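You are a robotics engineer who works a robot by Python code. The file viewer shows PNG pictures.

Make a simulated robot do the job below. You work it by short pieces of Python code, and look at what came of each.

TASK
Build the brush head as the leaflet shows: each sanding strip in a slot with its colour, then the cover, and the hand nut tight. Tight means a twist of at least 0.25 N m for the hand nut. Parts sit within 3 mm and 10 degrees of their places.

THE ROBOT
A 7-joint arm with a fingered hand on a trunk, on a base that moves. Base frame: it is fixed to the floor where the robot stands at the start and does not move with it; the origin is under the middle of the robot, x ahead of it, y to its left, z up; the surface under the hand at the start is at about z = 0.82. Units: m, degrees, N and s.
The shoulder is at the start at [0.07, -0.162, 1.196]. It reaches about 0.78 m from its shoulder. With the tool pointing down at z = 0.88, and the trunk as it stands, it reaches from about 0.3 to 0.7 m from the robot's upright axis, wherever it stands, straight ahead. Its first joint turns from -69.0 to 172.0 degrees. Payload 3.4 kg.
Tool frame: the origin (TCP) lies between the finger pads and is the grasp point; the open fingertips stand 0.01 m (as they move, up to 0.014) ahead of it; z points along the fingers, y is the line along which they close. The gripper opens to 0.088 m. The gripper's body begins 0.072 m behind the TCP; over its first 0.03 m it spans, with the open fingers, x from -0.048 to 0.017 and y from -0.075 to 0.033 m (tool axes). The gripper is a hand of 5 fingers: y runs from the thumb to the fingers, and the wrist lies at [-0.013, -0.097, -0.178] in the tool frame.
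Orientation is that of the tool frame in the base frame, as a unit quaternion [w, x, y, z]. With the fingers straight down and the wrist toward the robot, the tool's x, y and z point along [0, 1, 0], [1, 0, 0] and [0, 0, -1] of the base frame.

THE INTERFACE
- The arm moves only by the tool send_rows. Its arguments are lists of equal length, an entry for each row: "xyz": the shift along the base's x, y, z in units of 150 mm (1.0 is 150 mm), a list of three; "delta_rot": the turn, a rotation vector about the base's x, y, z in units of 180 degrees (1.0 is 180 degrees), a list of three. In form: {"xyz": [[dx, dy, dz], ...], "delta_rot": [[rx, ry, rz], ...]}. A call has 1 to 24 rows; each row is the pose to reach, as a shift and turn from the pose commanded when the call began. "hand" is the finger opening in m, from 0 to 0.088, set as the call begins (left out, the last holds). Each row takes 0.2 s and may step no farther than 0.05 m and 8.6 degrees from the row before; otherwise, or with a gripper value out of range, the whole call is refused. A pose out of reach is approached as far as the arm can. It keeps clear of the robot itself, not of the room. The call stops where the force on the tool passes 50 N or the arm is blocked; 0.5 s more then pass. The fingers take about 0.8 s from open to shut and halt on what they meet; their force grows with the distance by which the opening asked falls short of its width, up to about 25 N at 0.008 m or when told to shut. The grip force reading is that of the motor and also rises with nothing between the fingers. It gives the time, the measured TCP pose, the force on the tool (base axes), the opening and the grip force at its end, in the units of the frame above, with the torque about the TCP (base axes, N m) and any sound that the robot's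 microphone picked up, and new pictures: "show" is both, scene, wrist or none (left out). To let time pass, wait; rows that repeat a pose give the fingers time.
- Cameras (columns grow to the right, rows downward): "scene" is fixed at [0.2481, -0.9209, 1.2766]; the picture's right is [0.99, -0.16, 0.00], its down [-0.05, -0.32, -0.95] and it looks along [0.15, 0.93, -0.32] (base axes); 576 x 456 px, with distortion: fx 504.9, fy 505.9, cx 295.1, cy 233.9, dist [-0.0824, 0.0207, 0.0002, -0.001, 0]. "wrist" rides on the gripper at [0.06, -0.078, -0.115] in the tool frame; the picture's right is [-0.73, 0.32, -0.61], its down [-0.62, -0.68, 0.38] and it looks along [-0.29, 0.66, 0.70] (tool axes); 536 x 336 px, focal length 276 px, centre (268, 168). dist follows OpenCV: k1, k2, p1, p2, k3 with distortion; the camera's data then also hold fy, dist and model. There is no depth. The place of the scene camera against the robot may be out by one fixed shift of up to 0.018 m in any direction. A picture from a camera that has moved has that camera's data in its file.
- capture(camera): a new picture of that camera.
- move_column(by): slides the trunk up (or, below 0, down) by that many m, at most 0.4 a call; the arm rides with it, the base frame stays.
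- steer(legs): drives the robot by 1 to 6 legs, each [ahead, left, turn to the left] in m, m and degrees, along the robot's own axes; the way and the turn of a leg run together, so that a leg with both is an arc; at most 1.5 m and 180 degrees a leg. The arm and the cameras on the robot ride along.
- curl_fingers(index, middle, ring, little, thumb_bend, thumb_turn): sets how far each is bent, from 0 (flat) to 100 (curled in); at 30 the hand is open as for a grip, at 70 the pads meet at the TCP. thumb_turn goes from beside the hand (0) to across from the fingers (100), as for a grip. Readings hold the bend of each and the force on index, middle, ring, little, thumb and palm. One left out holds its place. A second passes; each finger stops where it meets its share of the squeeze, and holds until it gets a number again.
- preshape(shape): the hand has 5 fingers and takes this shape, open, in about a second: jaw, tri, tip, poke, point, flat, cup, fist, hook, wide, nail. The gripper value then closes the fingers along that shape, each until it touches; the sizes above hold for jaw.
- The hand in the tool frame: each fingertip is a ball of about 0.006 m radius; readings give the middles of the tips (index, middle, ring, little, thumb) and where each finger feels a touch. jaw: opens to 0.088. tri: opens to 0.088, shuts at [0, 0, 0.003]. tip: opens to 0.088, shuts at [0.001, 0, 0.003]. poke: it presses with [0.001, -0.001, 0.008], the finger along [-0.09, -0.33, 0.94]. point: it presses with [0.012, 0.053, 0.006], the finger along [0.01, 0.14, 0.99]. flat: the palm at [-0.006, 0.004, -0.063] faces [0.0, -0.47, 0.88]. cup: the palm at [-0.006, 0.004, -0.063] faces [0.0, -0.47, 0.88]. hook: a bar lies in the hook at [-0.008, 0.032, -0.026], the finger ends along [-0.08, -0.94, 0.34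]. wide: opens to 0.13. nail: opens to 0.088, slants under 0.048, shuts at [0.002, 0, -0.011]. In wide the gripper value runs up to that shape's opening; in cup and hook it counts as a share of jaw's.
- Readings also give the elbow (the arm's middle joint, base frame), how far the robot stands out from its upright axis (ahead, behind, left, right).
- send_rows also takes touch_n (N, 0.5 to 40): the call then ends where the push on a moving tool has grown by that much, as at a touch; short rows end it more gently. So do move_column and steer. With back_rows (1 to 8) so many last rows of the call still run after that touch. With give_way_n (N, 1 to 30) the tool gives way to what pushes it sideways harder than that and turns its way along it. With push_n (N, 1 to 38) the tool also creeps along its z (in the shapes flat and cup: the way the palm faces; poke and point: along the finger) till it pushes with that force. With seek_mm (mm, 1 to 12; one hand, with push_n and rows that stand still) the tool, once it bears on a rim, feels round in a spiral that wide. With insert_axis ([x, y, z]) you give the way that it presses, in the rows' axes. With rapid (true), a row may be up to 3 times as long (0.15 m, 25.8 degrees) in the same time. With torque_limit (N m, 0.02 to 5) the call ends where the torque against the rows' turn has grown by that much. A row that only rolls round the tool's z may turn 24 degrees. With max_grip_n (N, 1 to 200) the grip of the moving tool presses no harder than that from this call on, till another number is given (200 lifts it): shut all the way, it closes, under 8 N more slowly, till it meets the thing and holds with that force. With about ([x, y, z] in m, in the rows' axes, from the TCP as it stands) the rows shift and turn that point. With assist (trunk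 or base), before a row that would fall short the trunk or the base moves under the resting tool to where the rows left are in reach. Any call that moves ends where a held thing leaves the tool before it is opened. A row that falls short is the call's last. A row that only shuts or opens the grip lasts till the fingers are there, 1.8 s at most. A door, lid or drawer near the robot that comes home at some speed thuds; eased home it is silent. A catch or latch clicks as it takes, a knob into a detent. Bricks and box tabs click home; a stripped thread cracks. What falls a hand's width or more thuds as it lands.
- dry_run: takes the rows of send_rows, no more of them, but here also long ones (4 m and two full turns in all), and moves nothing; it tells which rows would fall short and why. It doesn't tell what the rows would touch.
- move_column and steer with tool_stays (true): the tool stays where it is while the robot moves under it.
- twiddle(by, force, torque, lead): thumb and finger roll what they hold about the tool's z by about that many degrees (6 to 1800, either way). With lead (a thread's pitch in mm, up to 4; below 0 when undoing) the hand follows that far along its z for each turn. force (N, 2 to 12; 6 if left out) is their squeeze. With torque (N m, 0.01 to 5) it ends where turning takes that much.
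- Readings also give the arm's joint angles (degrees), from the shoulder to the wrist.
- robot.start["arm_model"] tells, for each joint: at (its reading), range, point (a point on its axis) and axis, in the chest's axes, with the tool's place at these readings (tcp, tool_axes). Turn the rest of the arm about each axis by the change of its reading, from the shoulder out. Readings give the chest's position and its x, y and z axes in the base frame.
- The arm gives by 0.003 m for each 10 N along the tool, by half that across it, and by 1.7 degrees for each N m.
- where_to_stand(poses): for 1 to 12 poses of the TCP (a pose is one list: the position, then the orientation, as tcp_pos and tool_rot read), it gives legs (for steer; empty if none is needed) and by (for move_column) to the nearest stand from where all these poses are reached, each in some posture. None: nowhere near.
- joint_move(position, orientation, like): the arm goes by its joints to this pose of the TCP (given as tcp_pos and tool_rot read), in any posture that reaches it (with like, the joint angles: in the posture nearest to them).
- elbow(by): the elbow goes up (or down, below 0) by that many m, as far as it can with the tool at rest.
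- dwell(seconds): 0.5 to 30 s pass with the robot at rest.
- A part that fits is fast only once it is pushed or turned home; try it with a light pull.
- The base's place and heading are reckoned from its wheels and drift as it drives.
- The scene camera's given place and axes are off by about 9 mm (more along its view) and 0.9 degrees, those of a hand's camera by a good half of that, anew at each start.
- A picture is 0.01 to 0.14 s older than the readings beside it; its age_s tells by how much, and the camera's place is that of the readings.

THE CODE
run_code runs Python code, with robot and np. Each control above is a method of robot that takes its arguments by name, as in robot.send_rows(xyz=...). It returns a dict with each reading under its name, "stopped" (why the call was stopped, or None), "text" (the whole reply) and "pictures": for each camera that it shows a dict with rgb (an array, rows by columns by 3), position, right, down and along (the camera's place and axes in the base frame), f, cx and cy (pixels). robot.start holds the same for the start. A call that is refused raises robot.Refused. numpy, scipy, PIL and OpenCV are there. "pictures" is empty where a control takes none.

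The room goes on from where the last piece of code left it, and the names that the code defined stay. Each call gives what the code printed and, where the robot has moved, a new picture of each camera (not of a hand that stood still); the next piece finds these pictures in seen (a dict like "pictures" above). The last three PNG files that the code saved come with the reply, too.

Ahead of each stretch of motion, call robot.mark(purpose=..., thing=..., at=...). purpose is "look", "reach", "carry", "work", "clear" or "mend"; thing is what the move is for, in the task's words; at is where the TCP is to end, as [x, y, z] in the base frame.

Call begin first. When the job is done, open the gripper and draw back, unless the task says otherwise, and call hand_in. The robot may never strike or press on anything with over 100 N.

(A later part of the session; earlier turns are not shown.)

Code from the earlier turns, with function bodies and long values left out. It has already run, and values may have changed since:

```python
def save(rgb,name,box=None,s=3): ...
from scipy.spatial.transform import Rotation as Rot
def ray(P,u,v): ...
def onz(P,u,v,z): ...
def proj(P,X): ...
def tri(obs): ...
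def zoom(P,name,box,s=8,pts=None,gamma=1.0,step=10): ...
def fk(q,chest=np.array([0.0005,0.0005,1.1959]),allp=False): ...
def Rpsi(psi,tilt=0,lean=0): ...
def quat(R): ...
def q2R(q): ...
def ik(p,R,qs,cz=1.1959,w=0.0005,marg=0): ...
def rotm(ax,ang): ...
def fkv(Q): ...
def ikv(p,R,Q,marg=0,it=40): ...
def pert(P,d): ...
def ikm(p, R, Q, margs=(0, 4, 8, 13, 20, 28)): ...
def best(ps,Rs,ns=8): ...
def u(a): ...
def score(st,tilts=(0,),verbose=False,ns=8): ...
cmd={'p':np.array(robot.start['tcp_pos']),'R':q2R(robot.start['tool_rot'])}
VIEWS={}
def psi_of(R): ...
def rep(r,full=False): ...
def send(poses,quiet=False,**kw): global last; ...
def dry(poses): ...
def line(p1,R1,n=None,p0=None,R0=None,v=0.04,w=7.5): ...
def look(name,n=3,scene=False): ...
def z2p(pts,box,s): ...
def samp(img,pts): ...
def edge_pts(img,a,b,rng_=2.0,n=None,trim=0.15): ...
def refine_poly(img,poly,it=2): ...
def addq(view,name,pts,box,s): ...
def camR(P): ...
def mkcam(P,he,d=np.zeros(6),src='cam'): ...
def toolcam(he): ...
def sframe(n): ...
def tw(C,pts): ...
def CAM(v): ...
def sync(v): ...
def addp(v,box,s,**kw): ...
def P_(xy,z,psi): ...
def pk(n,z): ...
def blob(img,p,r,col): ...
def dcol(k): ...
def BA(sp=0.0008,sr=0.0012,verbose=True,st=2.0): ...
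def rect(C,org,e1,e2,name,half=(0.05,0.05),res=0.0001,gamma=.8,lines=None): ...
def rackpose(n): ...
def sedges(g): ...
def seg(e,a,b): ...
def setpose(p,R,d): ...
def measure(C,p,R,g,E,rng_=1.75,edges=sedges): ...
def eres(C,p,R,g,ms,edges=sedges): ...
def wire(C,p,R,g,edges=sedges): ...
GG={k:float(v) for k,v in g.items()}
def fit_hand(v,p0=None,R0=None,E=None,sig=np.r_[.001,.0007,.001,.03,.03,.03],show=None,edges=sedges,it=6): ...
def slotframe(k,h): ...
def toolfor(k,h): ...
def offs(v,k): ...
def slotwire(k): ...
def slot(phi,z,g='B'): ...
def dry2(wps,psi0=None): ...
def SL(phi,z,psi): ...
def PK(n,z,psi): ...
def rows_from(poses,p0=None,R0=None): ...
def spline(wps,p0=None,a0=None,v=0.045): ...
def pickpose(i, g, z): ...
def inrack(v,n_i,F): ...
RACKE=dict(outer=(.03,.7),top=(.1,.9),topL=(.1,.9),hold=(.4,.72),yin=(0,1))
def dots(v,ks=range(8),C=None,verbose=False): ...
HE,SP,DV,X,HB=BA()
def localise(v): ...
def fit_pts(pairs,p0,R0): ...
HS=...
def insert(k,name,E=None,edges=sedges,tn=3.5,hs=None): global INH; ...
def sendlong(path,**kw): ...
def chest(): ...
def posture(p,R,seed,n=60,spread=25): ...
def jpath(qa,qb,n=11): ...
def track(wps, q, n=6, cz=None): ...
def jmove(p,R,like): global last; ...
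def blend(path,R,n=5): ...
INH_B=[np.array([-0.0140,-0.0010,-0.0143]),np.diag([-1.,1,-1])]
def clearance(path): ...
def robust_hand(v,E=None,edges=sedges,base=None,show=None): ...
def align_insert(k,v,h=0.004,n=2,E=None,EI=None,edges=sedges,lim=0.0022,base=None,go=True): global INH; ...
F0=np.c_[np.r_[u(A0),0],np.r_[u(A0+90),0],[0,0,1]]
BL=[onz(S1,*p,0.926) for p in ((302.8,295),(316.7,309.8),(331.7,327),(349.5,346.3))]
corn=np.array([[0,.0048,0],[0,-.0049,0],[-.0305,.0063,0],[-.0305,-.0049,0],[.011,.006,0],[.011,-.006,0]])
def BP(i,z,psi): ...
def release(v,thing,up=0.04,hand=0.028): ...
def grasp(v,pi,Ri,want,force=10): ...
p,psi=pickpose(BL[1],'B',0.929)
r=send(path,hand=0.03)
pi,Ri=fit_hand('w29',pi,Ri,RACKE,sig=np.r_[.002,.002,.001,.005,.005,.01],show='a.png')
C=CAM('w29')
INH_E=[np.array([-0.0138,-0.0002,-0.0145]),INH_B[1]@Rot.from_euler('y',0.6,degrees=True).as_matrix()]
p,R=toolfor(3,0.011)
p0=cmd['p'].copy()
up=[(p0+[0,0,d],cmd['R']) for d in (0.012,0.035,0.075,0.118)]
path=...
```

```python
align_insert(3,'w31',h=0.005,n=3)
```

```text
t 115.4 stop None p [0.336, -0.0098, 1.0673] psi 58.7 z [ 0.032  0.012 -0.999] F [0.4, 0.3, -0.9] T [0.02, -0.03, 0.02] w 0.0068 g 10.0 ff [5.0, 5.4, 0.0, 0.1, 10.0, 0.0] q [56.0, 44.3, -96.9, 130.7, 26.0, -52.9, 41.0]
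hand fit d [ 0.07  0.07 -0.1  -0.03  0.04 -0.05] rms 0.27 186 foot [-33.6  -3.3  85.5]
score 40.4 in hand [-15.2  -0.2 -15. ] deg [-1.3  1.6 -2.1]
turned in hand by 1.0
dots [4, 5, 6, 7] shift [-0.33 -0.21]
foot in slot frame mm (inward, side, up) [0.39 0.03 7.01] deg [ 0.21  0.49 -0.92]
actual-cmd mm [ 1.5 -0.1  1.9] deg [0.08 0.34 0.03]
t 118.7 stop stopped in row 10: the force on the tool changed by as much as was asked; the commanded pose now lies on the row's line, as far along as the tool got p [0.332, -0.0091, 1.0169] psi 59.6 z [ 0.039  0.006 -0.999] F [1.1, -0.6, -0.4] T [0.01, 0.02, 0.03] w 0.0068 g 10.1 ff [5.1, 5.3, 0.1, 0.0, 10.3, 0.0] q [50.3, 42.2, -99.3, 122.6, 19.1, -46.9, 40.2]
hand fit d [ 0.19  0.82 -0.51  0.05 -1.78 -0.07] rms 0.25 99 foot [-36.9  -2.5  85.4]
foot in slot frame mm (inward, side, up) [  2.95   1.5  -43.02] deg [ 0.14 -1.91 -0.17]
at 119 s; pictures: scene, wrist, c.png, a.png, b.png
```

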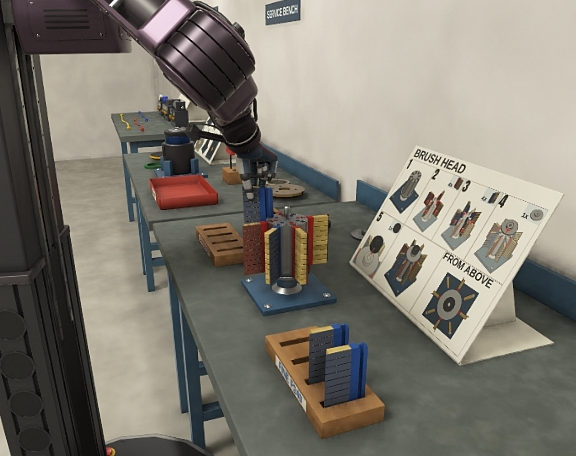

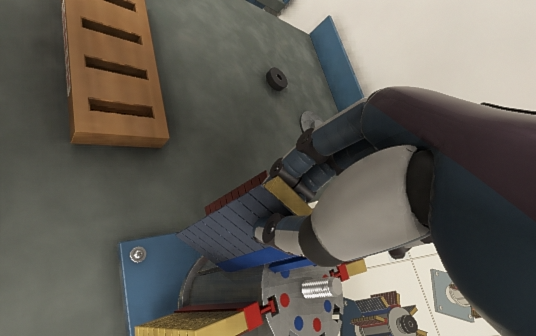

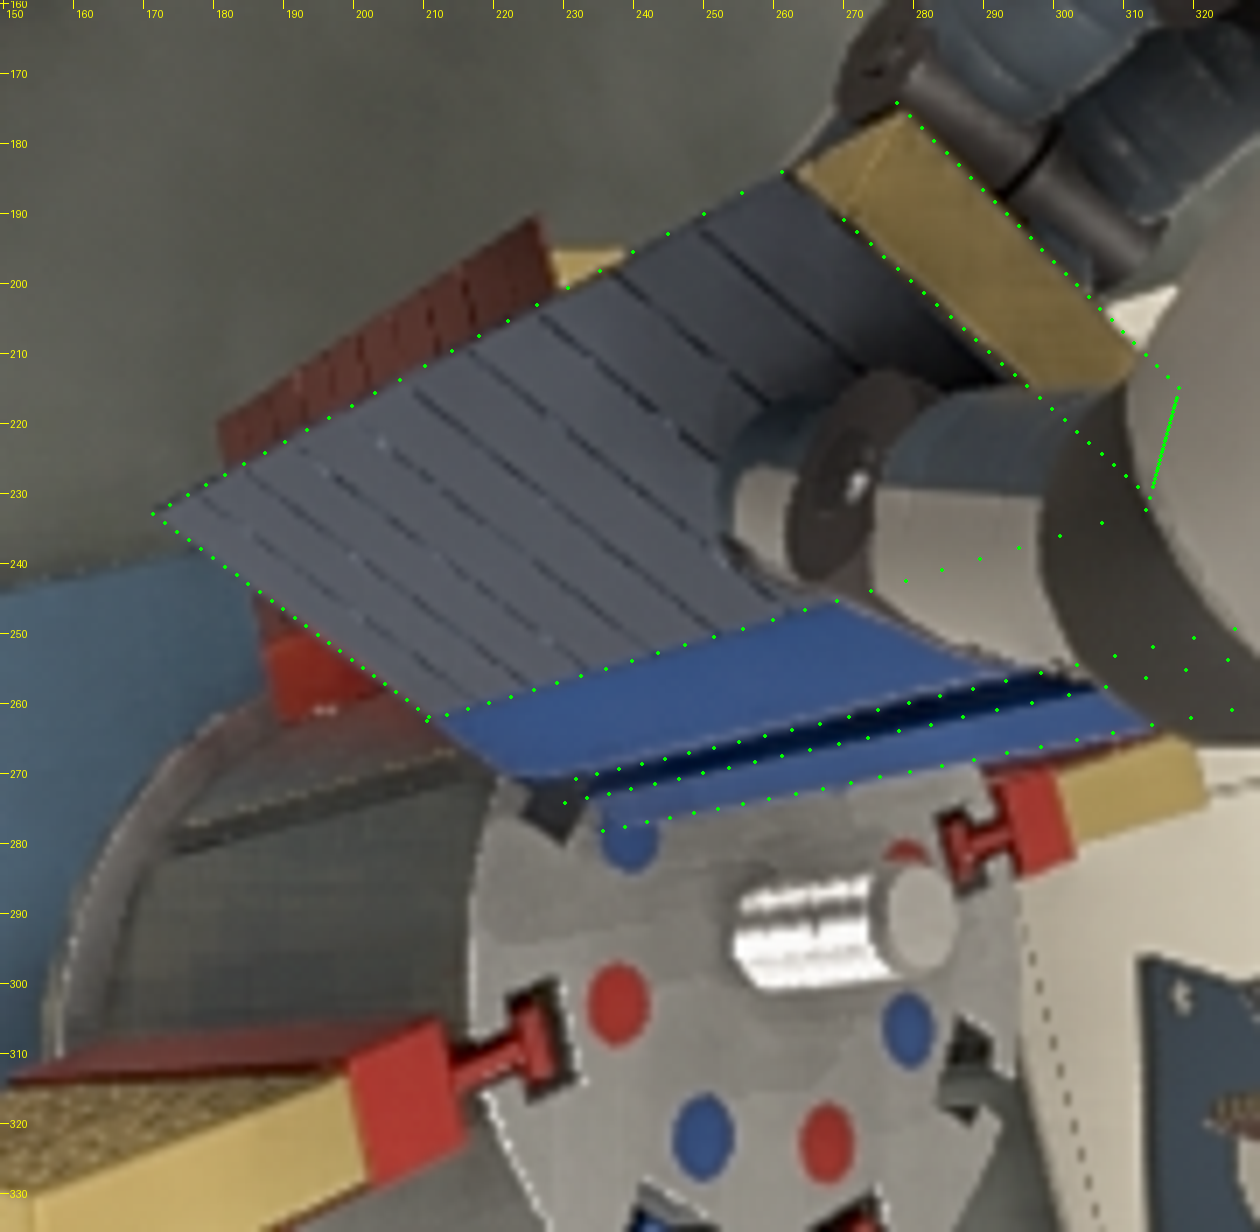

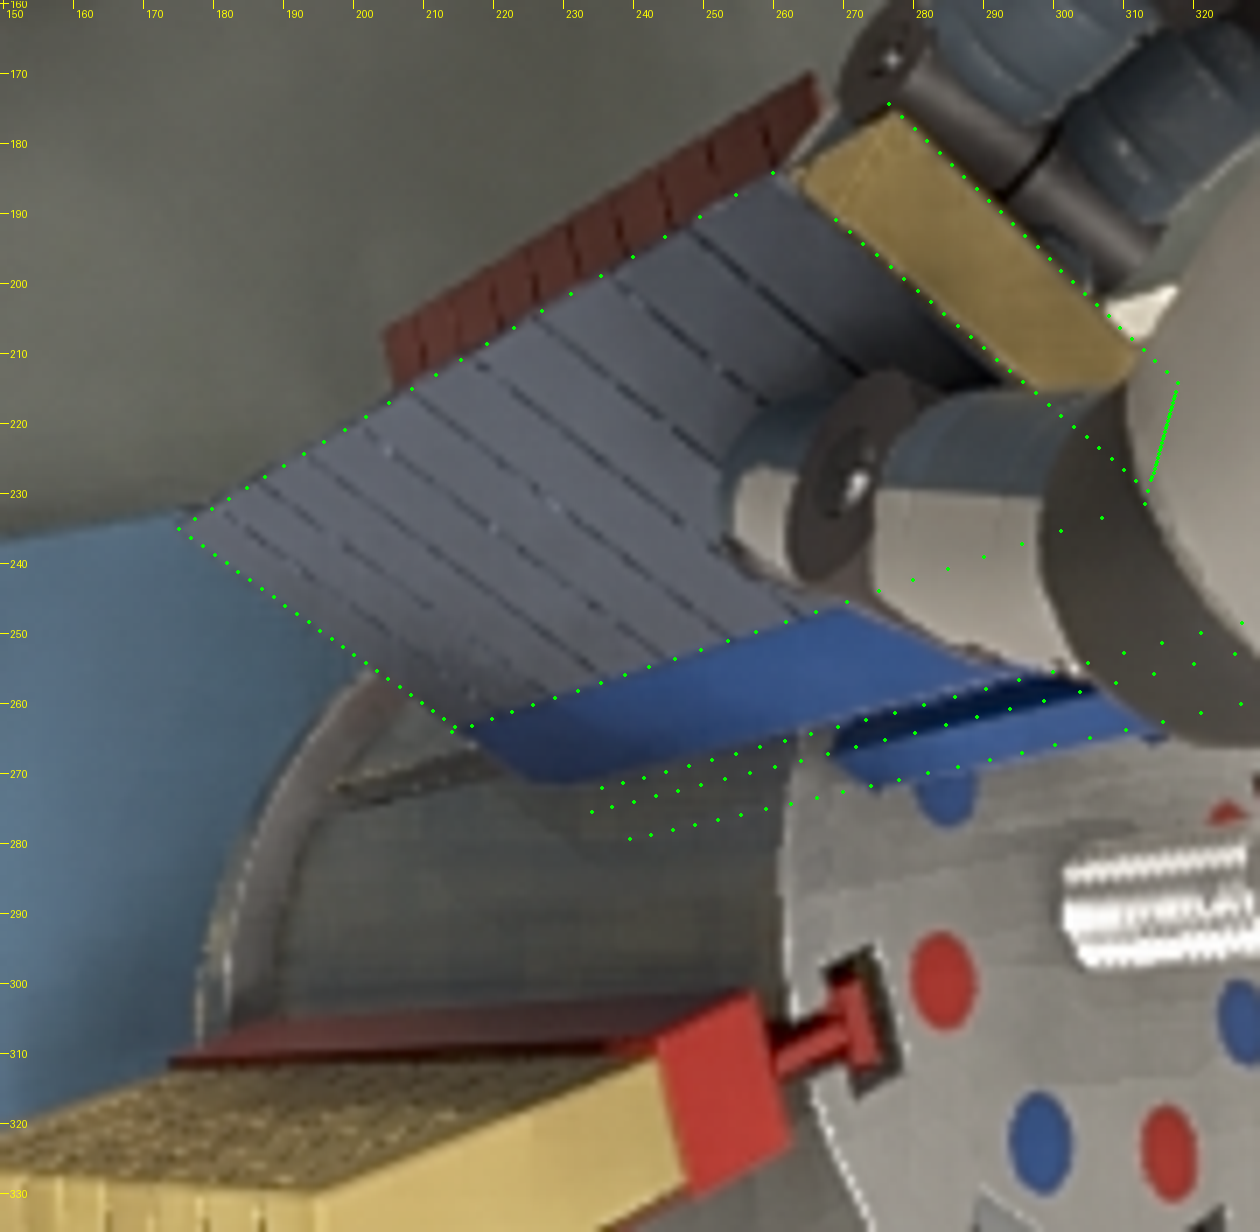

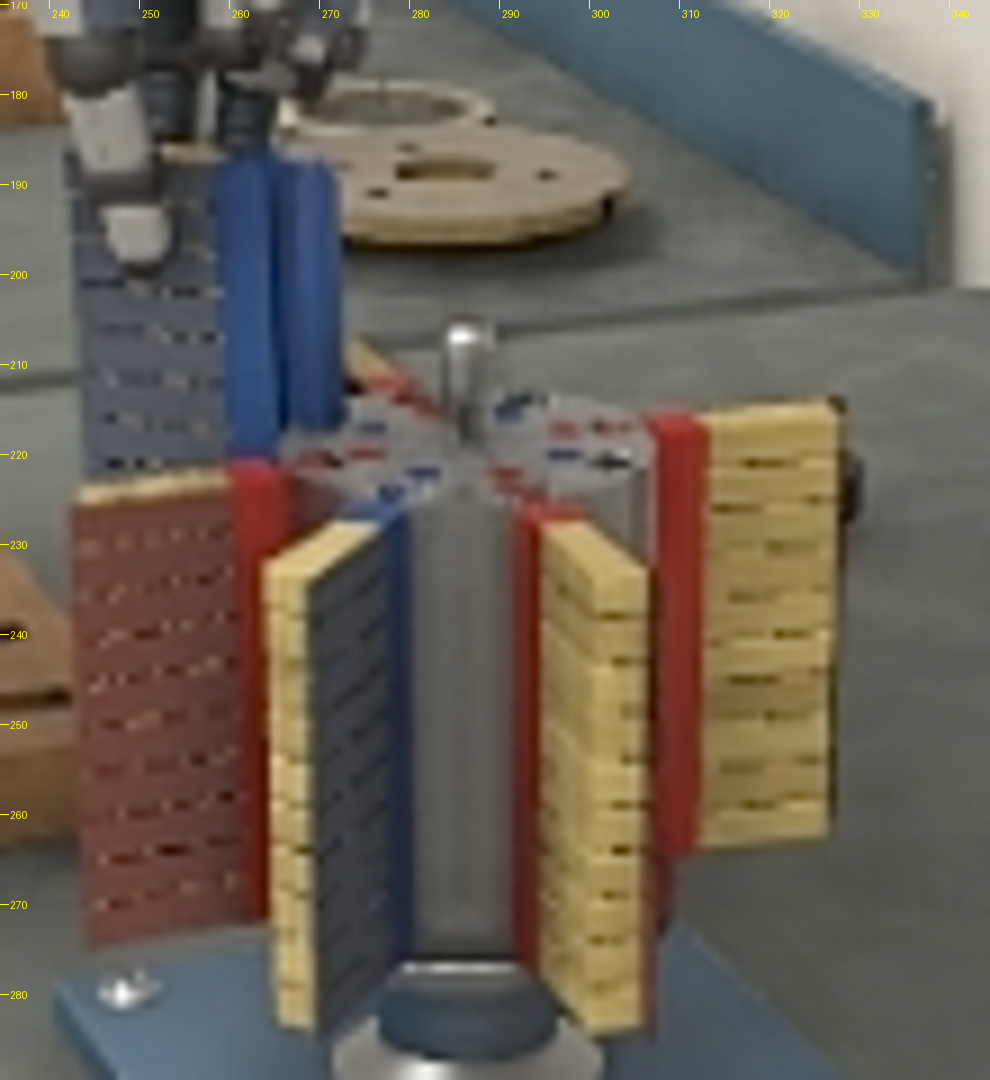

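```python
localise('w31i');e=offs('w31i',3);sync('w31i')
print('shift',(toolfor(3,e[2])[0]-cmd['p'])*1000)
hs=[e[2],e[2]-0.003]+[h for h in HS if h<e[2]-0.006]
e=insert(3,'w32',hs=hs,tn=5);zoom(VIEWS['w32s'],'b.png',(235,170,345,290),9,gamma=.8)
```

```text
dots [4, 5, 6, 7] shift [ 1.87 -1.04]
foot in slot frame mm (inward, side, up) [  2.36   0.55 -43.87] deg [ 0.14 -1.9  -0.17]
actual-cmd mm [0.7 0.  0.4] deg [-0.02  0.01 -0.07]
shift [ 0.1449 -0.6329  1.2652]
t 122.8 stop stopped in row 13: the force on the tool changed by as much as was asked; the commanded pose now lies on the row's line, as far along as the tool got p [0.3336, -0.0088, 0.9603] psi 59.6 z [ 0.013  0.019 -1.   ] F [0.1, 0.5, 0.6] T [0.01, -0.03, -0.01] w 0.0069 g 9.1 ff [5.4, 5.8, 0.1, 0.0, 11.3, 0.0] q [44.4, 39.5, -99.3, 110.6, 16.5, -37.4, 38.6]
hand fit d [ 0.18 -0.04  0.44 -0.24  0.04  0.36] rms 0.44 102 foot [-37.   -2.8  85. ]
foot in slot frame mm (inward, side, up) [   0.76   -0.91 -101.62] deg [-0.22 -0.24  0.34]
at 123 s; pictures: scene, wrist, a.png, b.png
```

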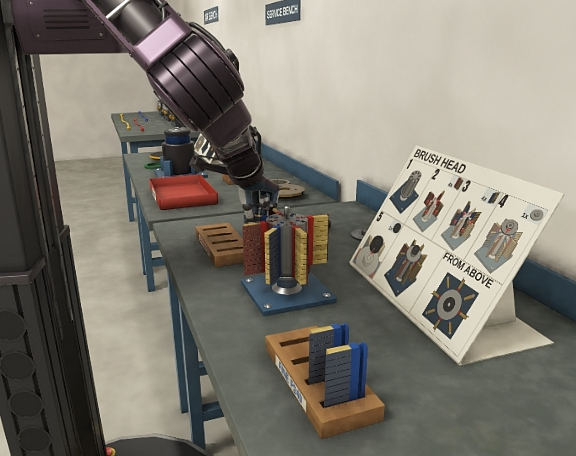

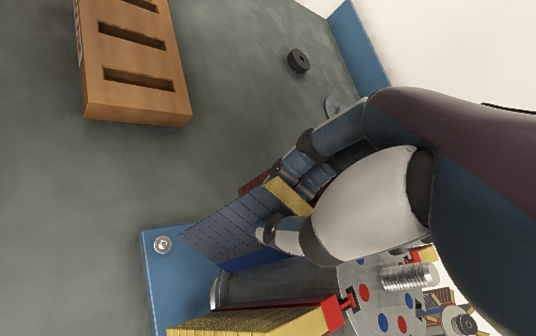

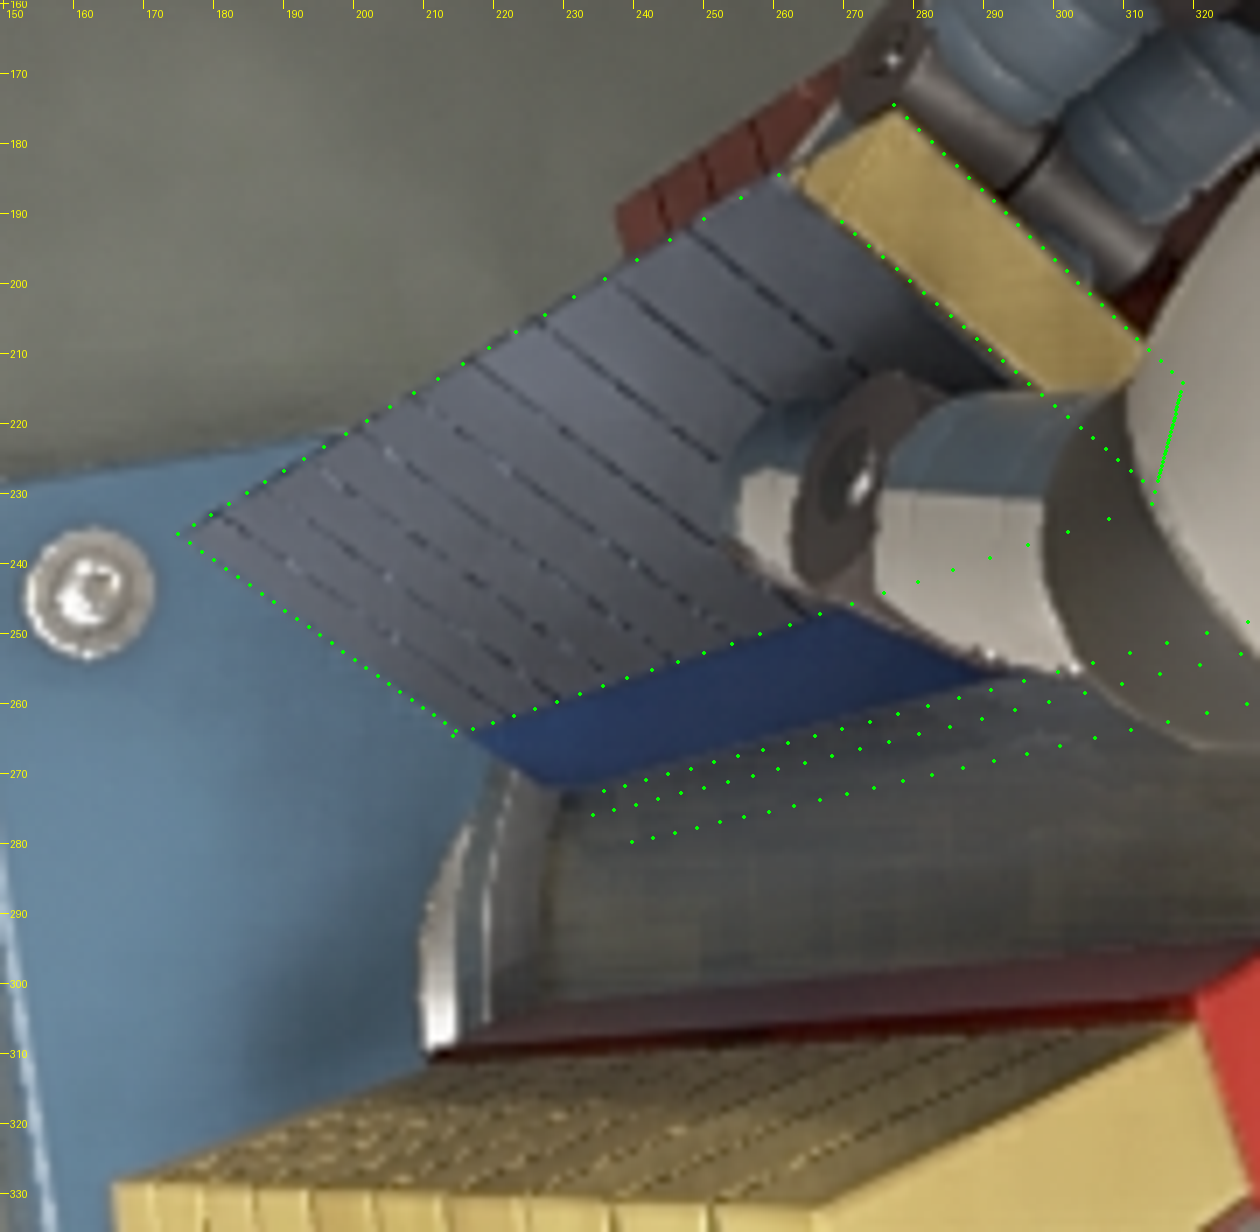

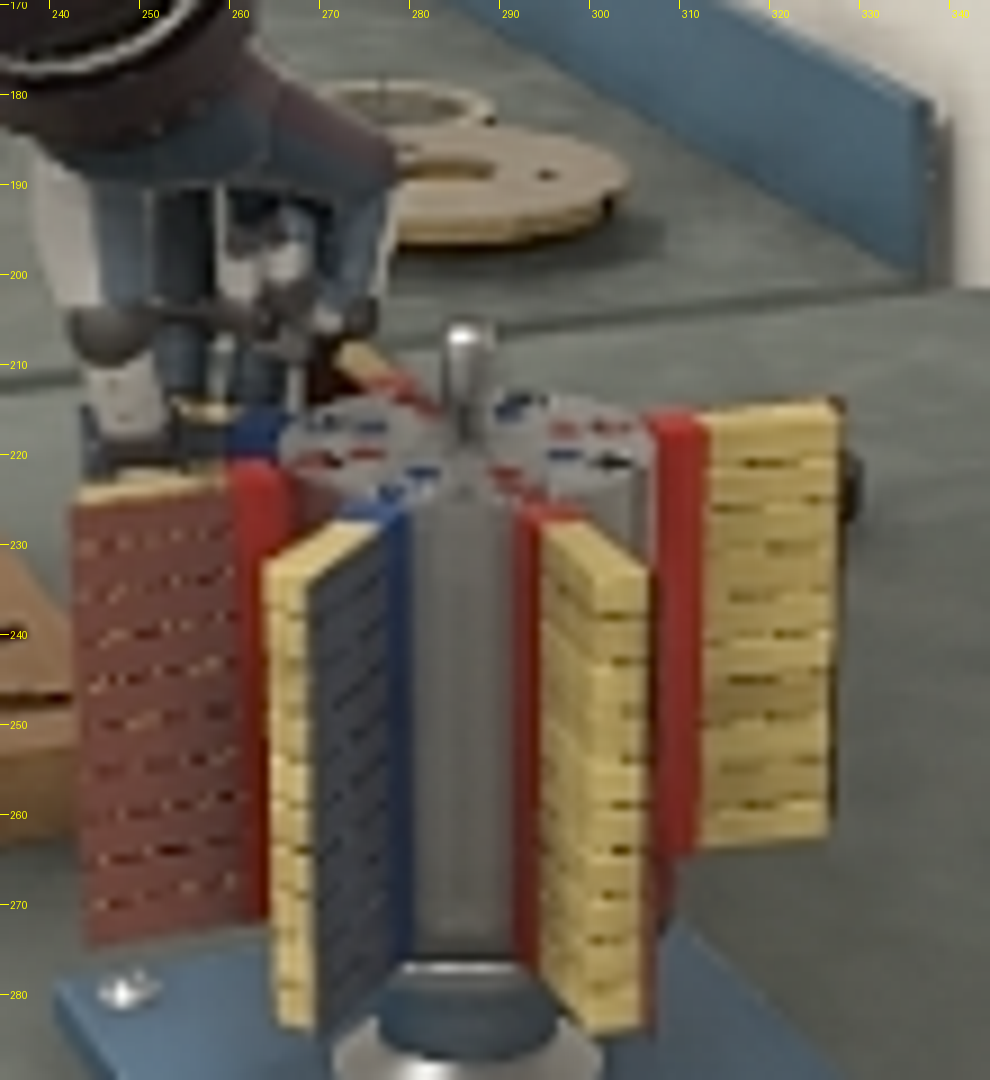

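```python
BL[2]=np.array([0.4086,-0.3671,0.9262]);BL[3]=np.array([0.4201,-0.4176,0.9262])
release('w32','blue sanding strip',hand=0.026,up=0.045)
p,psi=pickpose(BL[2],'A',0.931)
robot.mark(purpose='reach',thing='blue sanding strip',at=[p[0],p[1],0.911])
path=spline([((0.335,-0.1,1.025),28),((0.37,-0.27,1.01),-35),((p[0],p[1],0.962),psi),(p,psi)]);print(len(path))
dry(path)
r=send(path,hand=0.03);print(r['elbow']);look('w33',scene=True)
pi,Ri=inrack('w33',BL[2],F0);print(pi)
def aedges(g):
    H=g['H'];V=lambda x,y:([x,y,0],[x,y,-H])
    return dict(outer=V(-g['yl'],g['yL']),topL=([-g['yl'],g['yL'],0],[0,g['yL0'],0]),top=([-g['yl'],-g['yc']+.0005,0],[0,-g['yc']+.0005,0]),
      bottom=([-g['yl'],g['yL'],-H],[0,g['yL0'],-H]),hold=V(0,g['hw']),hin=V(0.012,g['hw']),f0=V(g['f0'],g['fw']),f1=V(g['f1'],g['fw']),f2=V(g['f1'],-g['fw']),yin=([0,-0.004,0],[0,0.004,0]))
zoom(VIEWS['w33'],'a.png',(130,130,330,300),7,gamma=.7,pts=wire(toolcam(HE),pi,Ri,GG,aedges)[::2])
```

```text
actual-cmd mm [-0.9 -1.6 -0.1] deg [ 0.   -0.03  0.06]
t 124.6 stop None p [0.3334, -0.0068, 1.0029] psi 60.0 z [-0.004  0.001 -1.   ] F [-0.3, -0.5, 0.1] T [0.0, 0.02, -0.02] w 0.0232 g 0.0 ff [0.1, 0.1, 0.0, 0.0, 0.0, 0.0] q [49.8, 40.9, -99.1, 118.8, 22.9, -44.5, 37.6]
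19
every row is in reach
fingertips at the last pose, as now bent (base frame): [[0.407, -0.388, 0.925], [0.394, -0.391, 0.925], [0.374, -0.37, 0.975], [0.365, -0.371, 0.981], [0.392, -0.352, 0.926]]
t 128.9 stop None p [0.3975, -0.372, 0.9281] psi -77.5 z [ 0.005  0.007 -1.   ] F [0.3, 0.1, -0.9] T [0.01, -0.04, -0.01] w 0.0266 g 0.0 ff [0.1, 0.0, 0.0, 0.0, 0.0, 0.0] q [45.1, 54.8, -94.1, 88.1, 28.2, -74.5, 138.1]
[0.2114, -0.3979, 1.284]
[ 0.0135 -0.0037  0.0005]
at 129 s; pictures: scene, wrist, a.png
```

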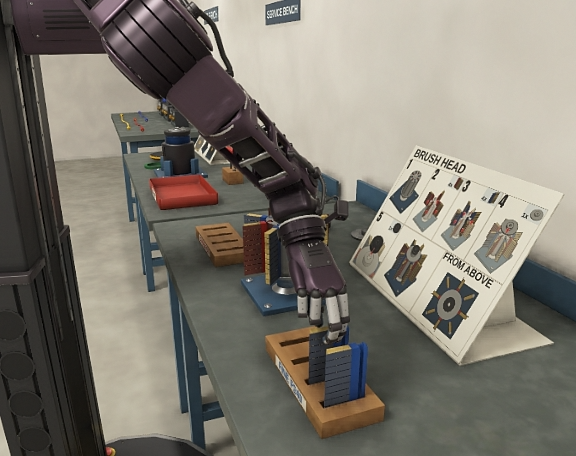

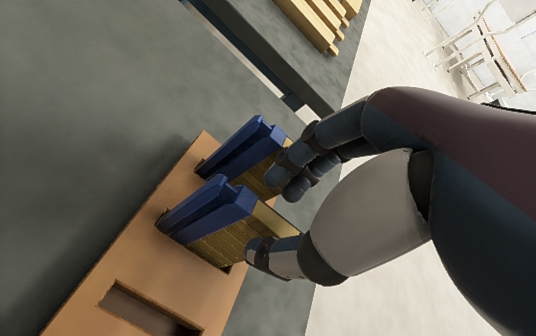

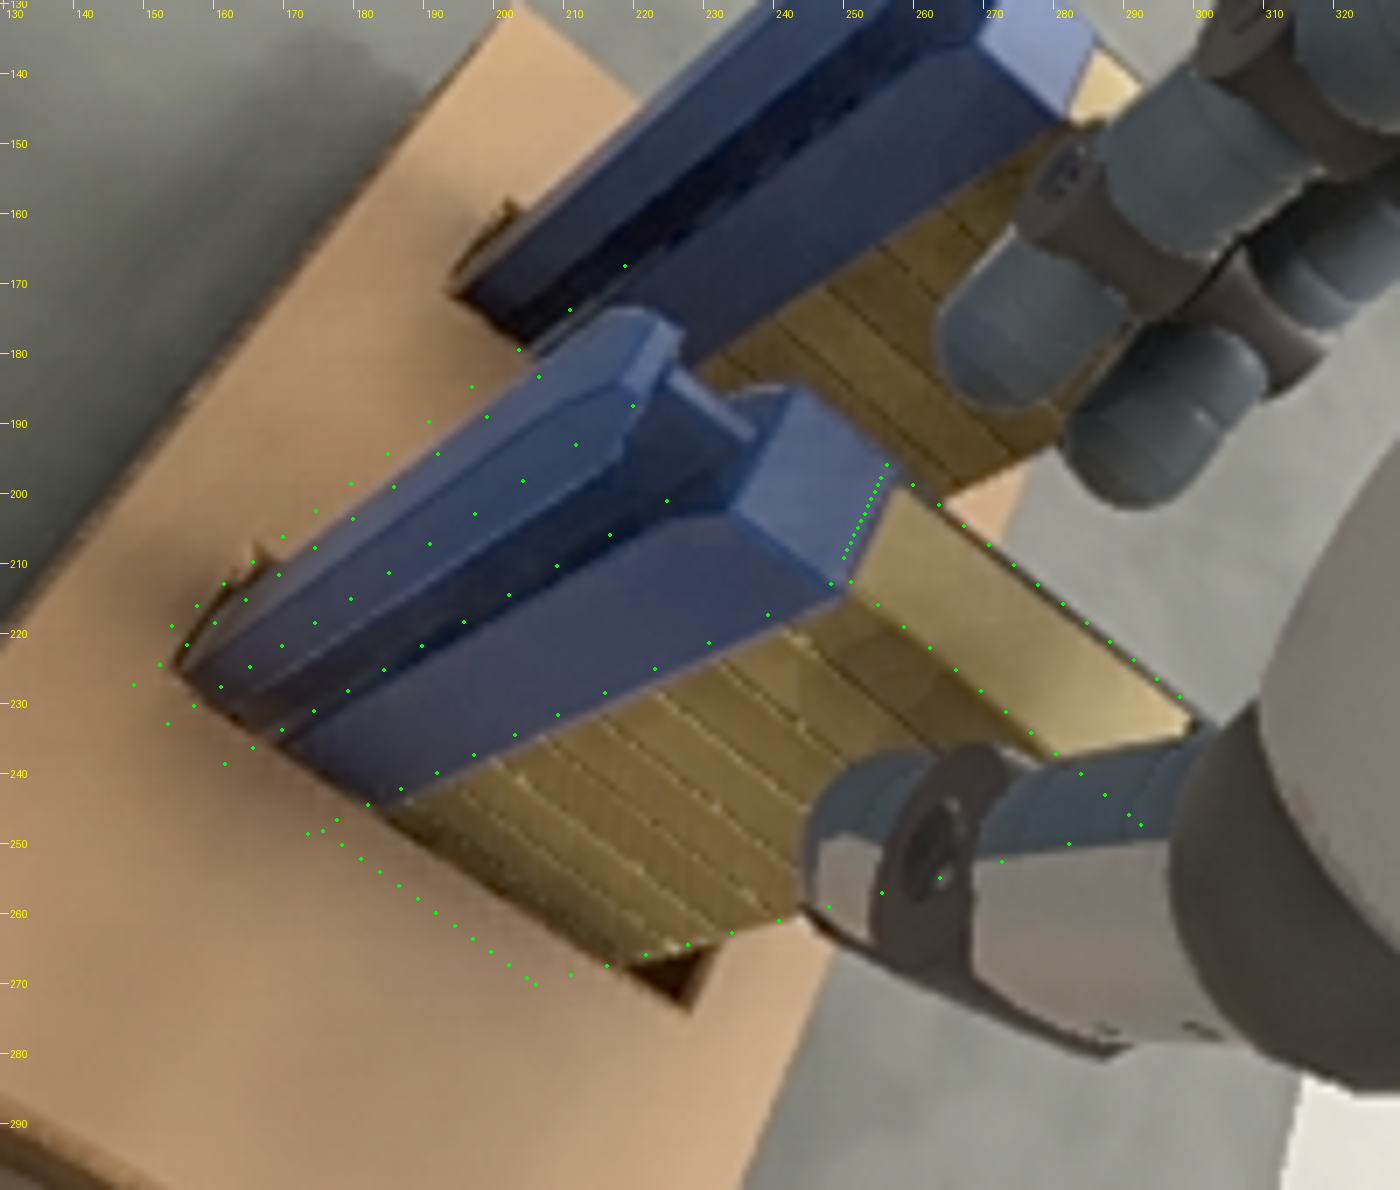

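```python
GG['hin']=0.012;GG['af0']=GG['f0'];GG['af1']=GG['f1'];GG['afw']=GG['fw']
def aedges(g):
    H=g['H'];V=lambda x,y:([x,y,0],[x,y,-H])
    return dict(outer=V(-g['yl'],g['yL']),topL=([-g['yl'],g['yL'],0],[0,g['yL0'],0]),top=([-g['yl'],-g['yc']+.0005,0],[0,-g['yc']+.0005,0]),
      bottom=([-g['yl'],g['yL'],-H],[0,g['yL0'],-H]),hold=V(0,g['hw']),hin=V(g['hin'],g['hw']),f0=V(g['af0'],g['afw']),f1=V(g['af1'],g['afw']),f2=V(g['af1'],-g['afw']),yin=([0,-0.004,0],[0,0.004,0]),
      htopR=([0,-g['hw'],0],[.0105,-g['hw'],0]),htopL=([0,g['hw'],0],[.0105,g['hw'],0]))
RA=dict(outer=(.52,.7),topL=(.45,.9),top=(.1,.9),hold=(.05,.72),yin=(0,1),htopR=(.15,.85),htopL=(.15,.85))
pi,Ri=inrack('w33',BL[2],F0)
pi,Ri=fit_hand('w33',pi,Ri,RA,sig=np.r_[.002,.002,.001,.005,.005,.01],edges=aedges);print(pi)
T=toolcam(HE);T['rgb']=VIEWS['w33']['rgb']
zoom(T,'a.png',(130,130,330,300),7,gamma=.7,pts=wire(T,pi,Ri,GG,aedges)[::2])
rect(T,pi+Ri@[0,0,0],Ri[:,0],Ri[:,1],'b.png',half=(0.04,0.015),res=0.00005)
rect(T,pi+Ri@[0,.0045,-.05],Ri[:,0],Ri[:,2],'c.png',half=(0.04,0.06),res=0.0001)
```

```text
hand fit d [-1.14  0.14  0.31 -0.27 -0.08  0.53] rms 0.33 88 foot [ 33.2  -2.9 100.2]
[ 0.0124 -0.0038  0.0002]
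at 129 s; pictures: a.png, b.png, c.png
```

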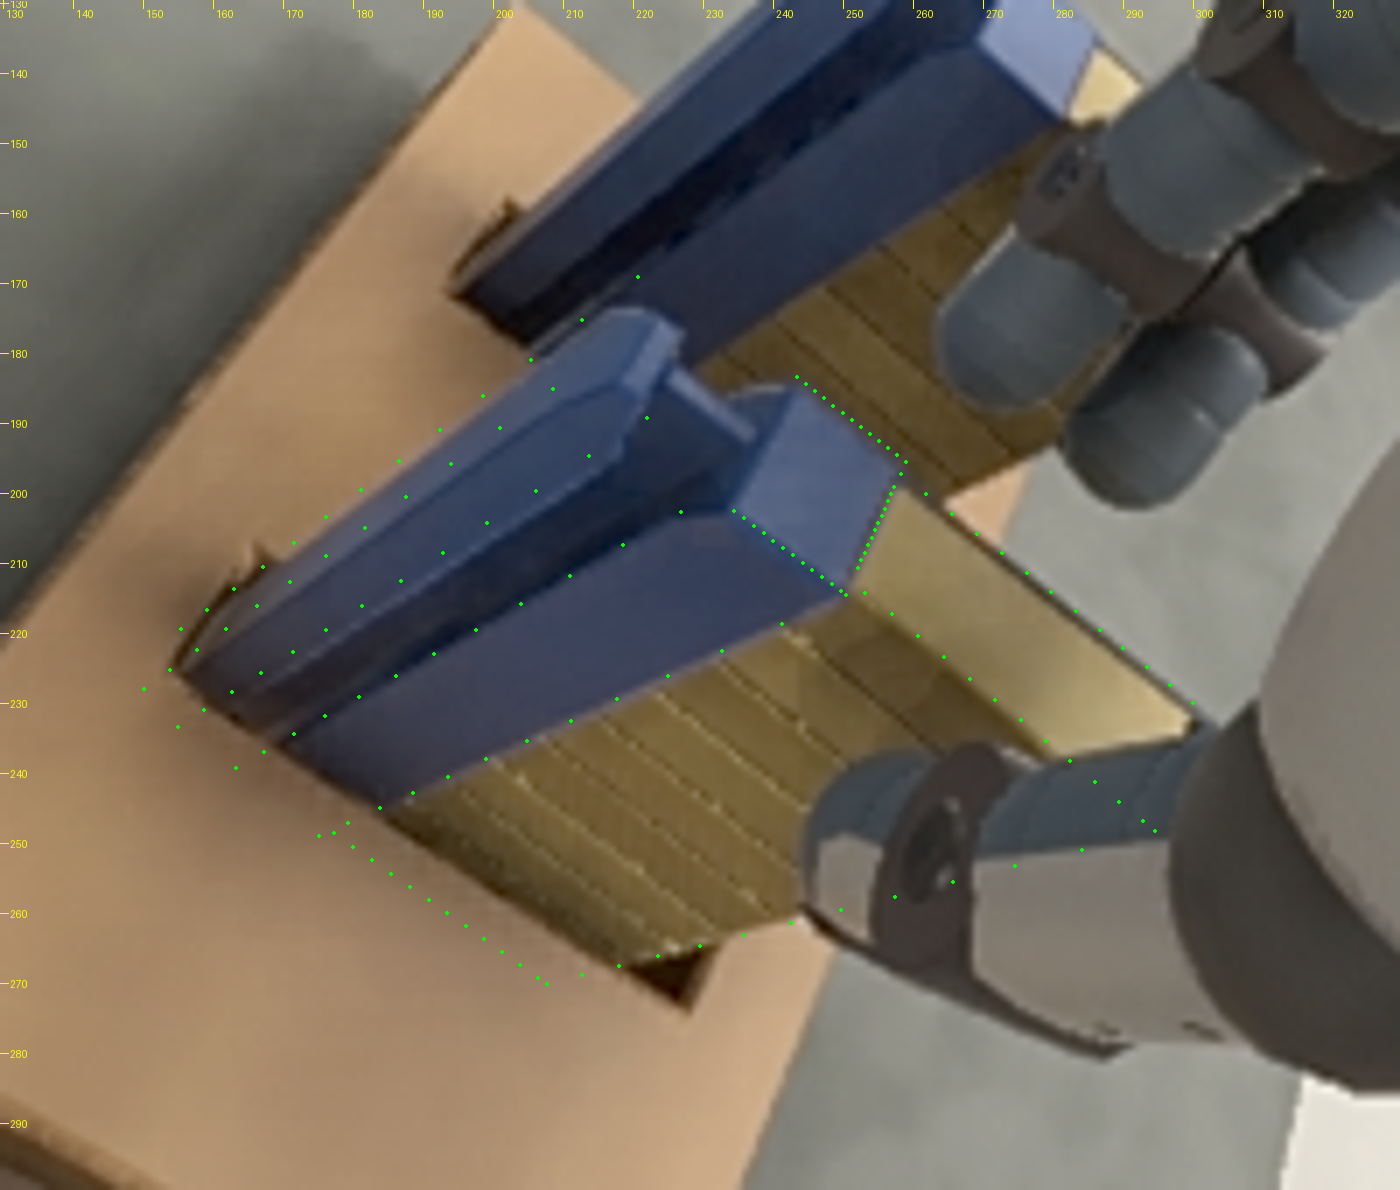

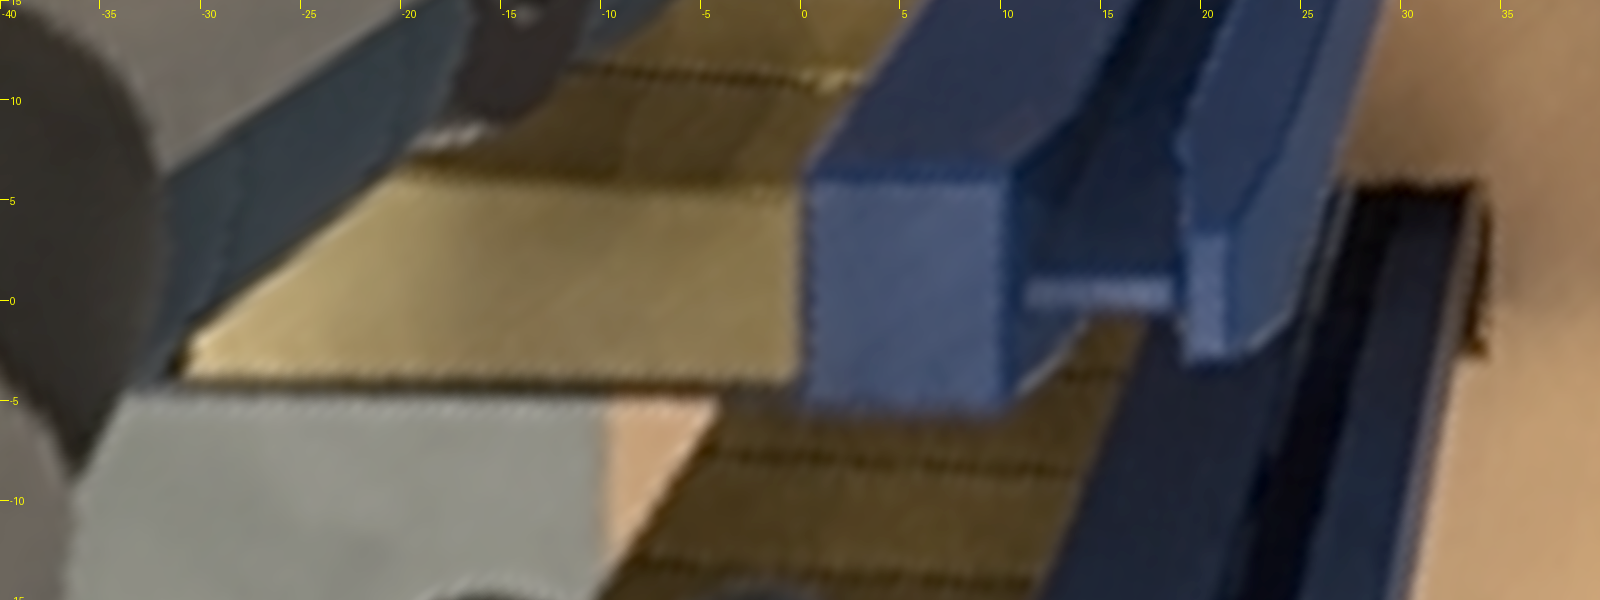

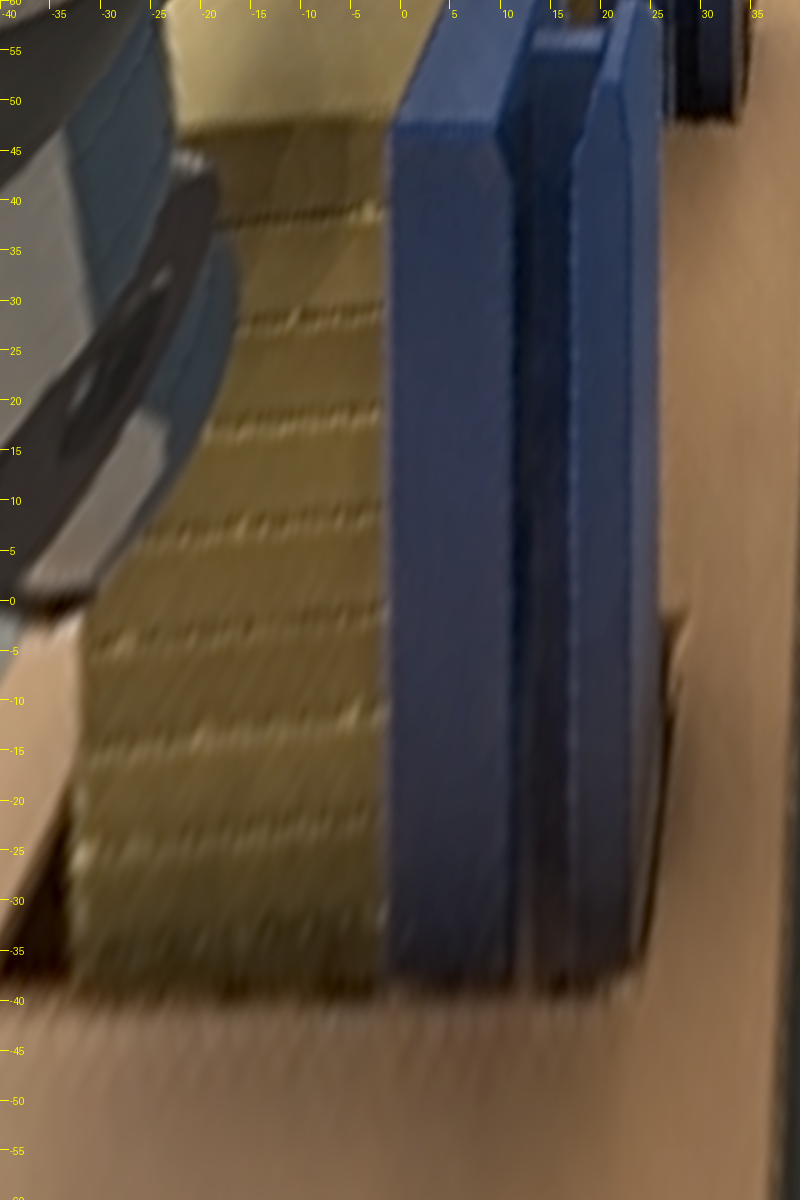

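```python
GG.update(hin=0.0119,af0=0.0175,af1=0.0228,afw=0.0046);FC=0.0203
INH_A=[np.array([0.0140,-0.0005,-0.0143]),np.diag([1.,-1,-1])]
EA=dict(outer=(.5,.95),topL=(.6,.95),top=(.35,.95),hold=(.08,.93),yin=(0,1),htopR=(.15,.85),htopL=(.15,.85),bottom=(.1,.85),hin=(.1,.9),f0=(.12,.88),f2=(.1,.88))
grasp('w33',pi,Ri,INH_A)
INH=[INH_A[0].copy(),INH_A[1]@Rot.from_euler('y',0.8,degrees=True).as_matrix()]
p,R=toolfor(7,0.014);p0=cmd['p'].copy();print(p,psi_of(R))
up=[(p0+[0,0,d],cmd['R']) for d in (0.012,0.035,0.075,0.118)]
path=up+blend(spline([((.41,-.33,1.07),-55),((.44,-.2,1.09),10),((.448,-.11,1.088),48),(p,psi_of(R))],p0=up[-1][0],a0=psi),R);print(len(path),clearance(path));assert clearance(path)>0.008
dry2([(P,psi_of(Q)) for P,Q in path[::2]+[toolfor(7,0),toolfor(7,-.1)]])
robot.mark(purpose='carry',thing='blue sanding strip',at=toolfor(7,-.1)[0].tolist())
sendlong(path);look('w34',scene=True)
INH=robust_hand('w34',EA,aedges,INH_A,show='a.png');localise('w34');e=offs('w34',7);sync('w34')
```

```text
actual-cmd mm [ 0.5 -2.4 -4.4] deg [ 0.42 -0.24  0.07]
t 131.3 stop None p [0.3961, -0.3662, 0.9147] psi -77.5 z [ 0.005  0.007 -1.   ] F [0.3, -0.1, -0.7] T [-0.01, -0.04, -0.02] w 0.0038 g 10.3 ff [6.7, 4.3, 0.0, 0.0, 10.9, 0.0] q [43.6, 53.1, -94.2, 85.9, 27.2, -73.6, 139.1]
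[[0.0076, 0.0053, 0.0041], [-0.0068, 0.0049, 0.003], None, None, [-0.0001, -0.0056, 0.0028]]
[ 0.4486 -0.0816  1.0764] 57.58948459551232
22 0.014
every row is in reach
t 136.2 stop None p [0.4488, -0.0772, 1.0776] psi 57.5 z [-0.007  0.012 -1.   ] F [0.9, 0.8, 0.3] T [0.04, -0.02, 0.0] w 0.0036 g 10.5 ff [6.4, 3.9, 0.0, 0.0, 10.3, 0.0] q [91.6, 41.4, -131.0, 108.8, 48.6, -17.4, 38.2]
hand fit d [ 0.03  0.05  0.07 -0.01  0.01  0.03] rms 0.39 213 foot [33.  -3.3 87.4]
score 38.9 in hand [ 14.8  -3.1 -13. ] deg [-0.8  1.2  4.3]
dots [0, 1, 2, 3, 4, 5, 6, 7] shift [-0.05 -0.22]
foot in slot frame mm (inward, side, up) [ 2.23 -0.17 14.97] deg [-1.18  0.53  4.23]
actual-cmd mm [-0.7  3.1  2.5] deg [ 0.3  -0.28 -0.05]
at 136 s; pictures: scene, wrist, a.png
```

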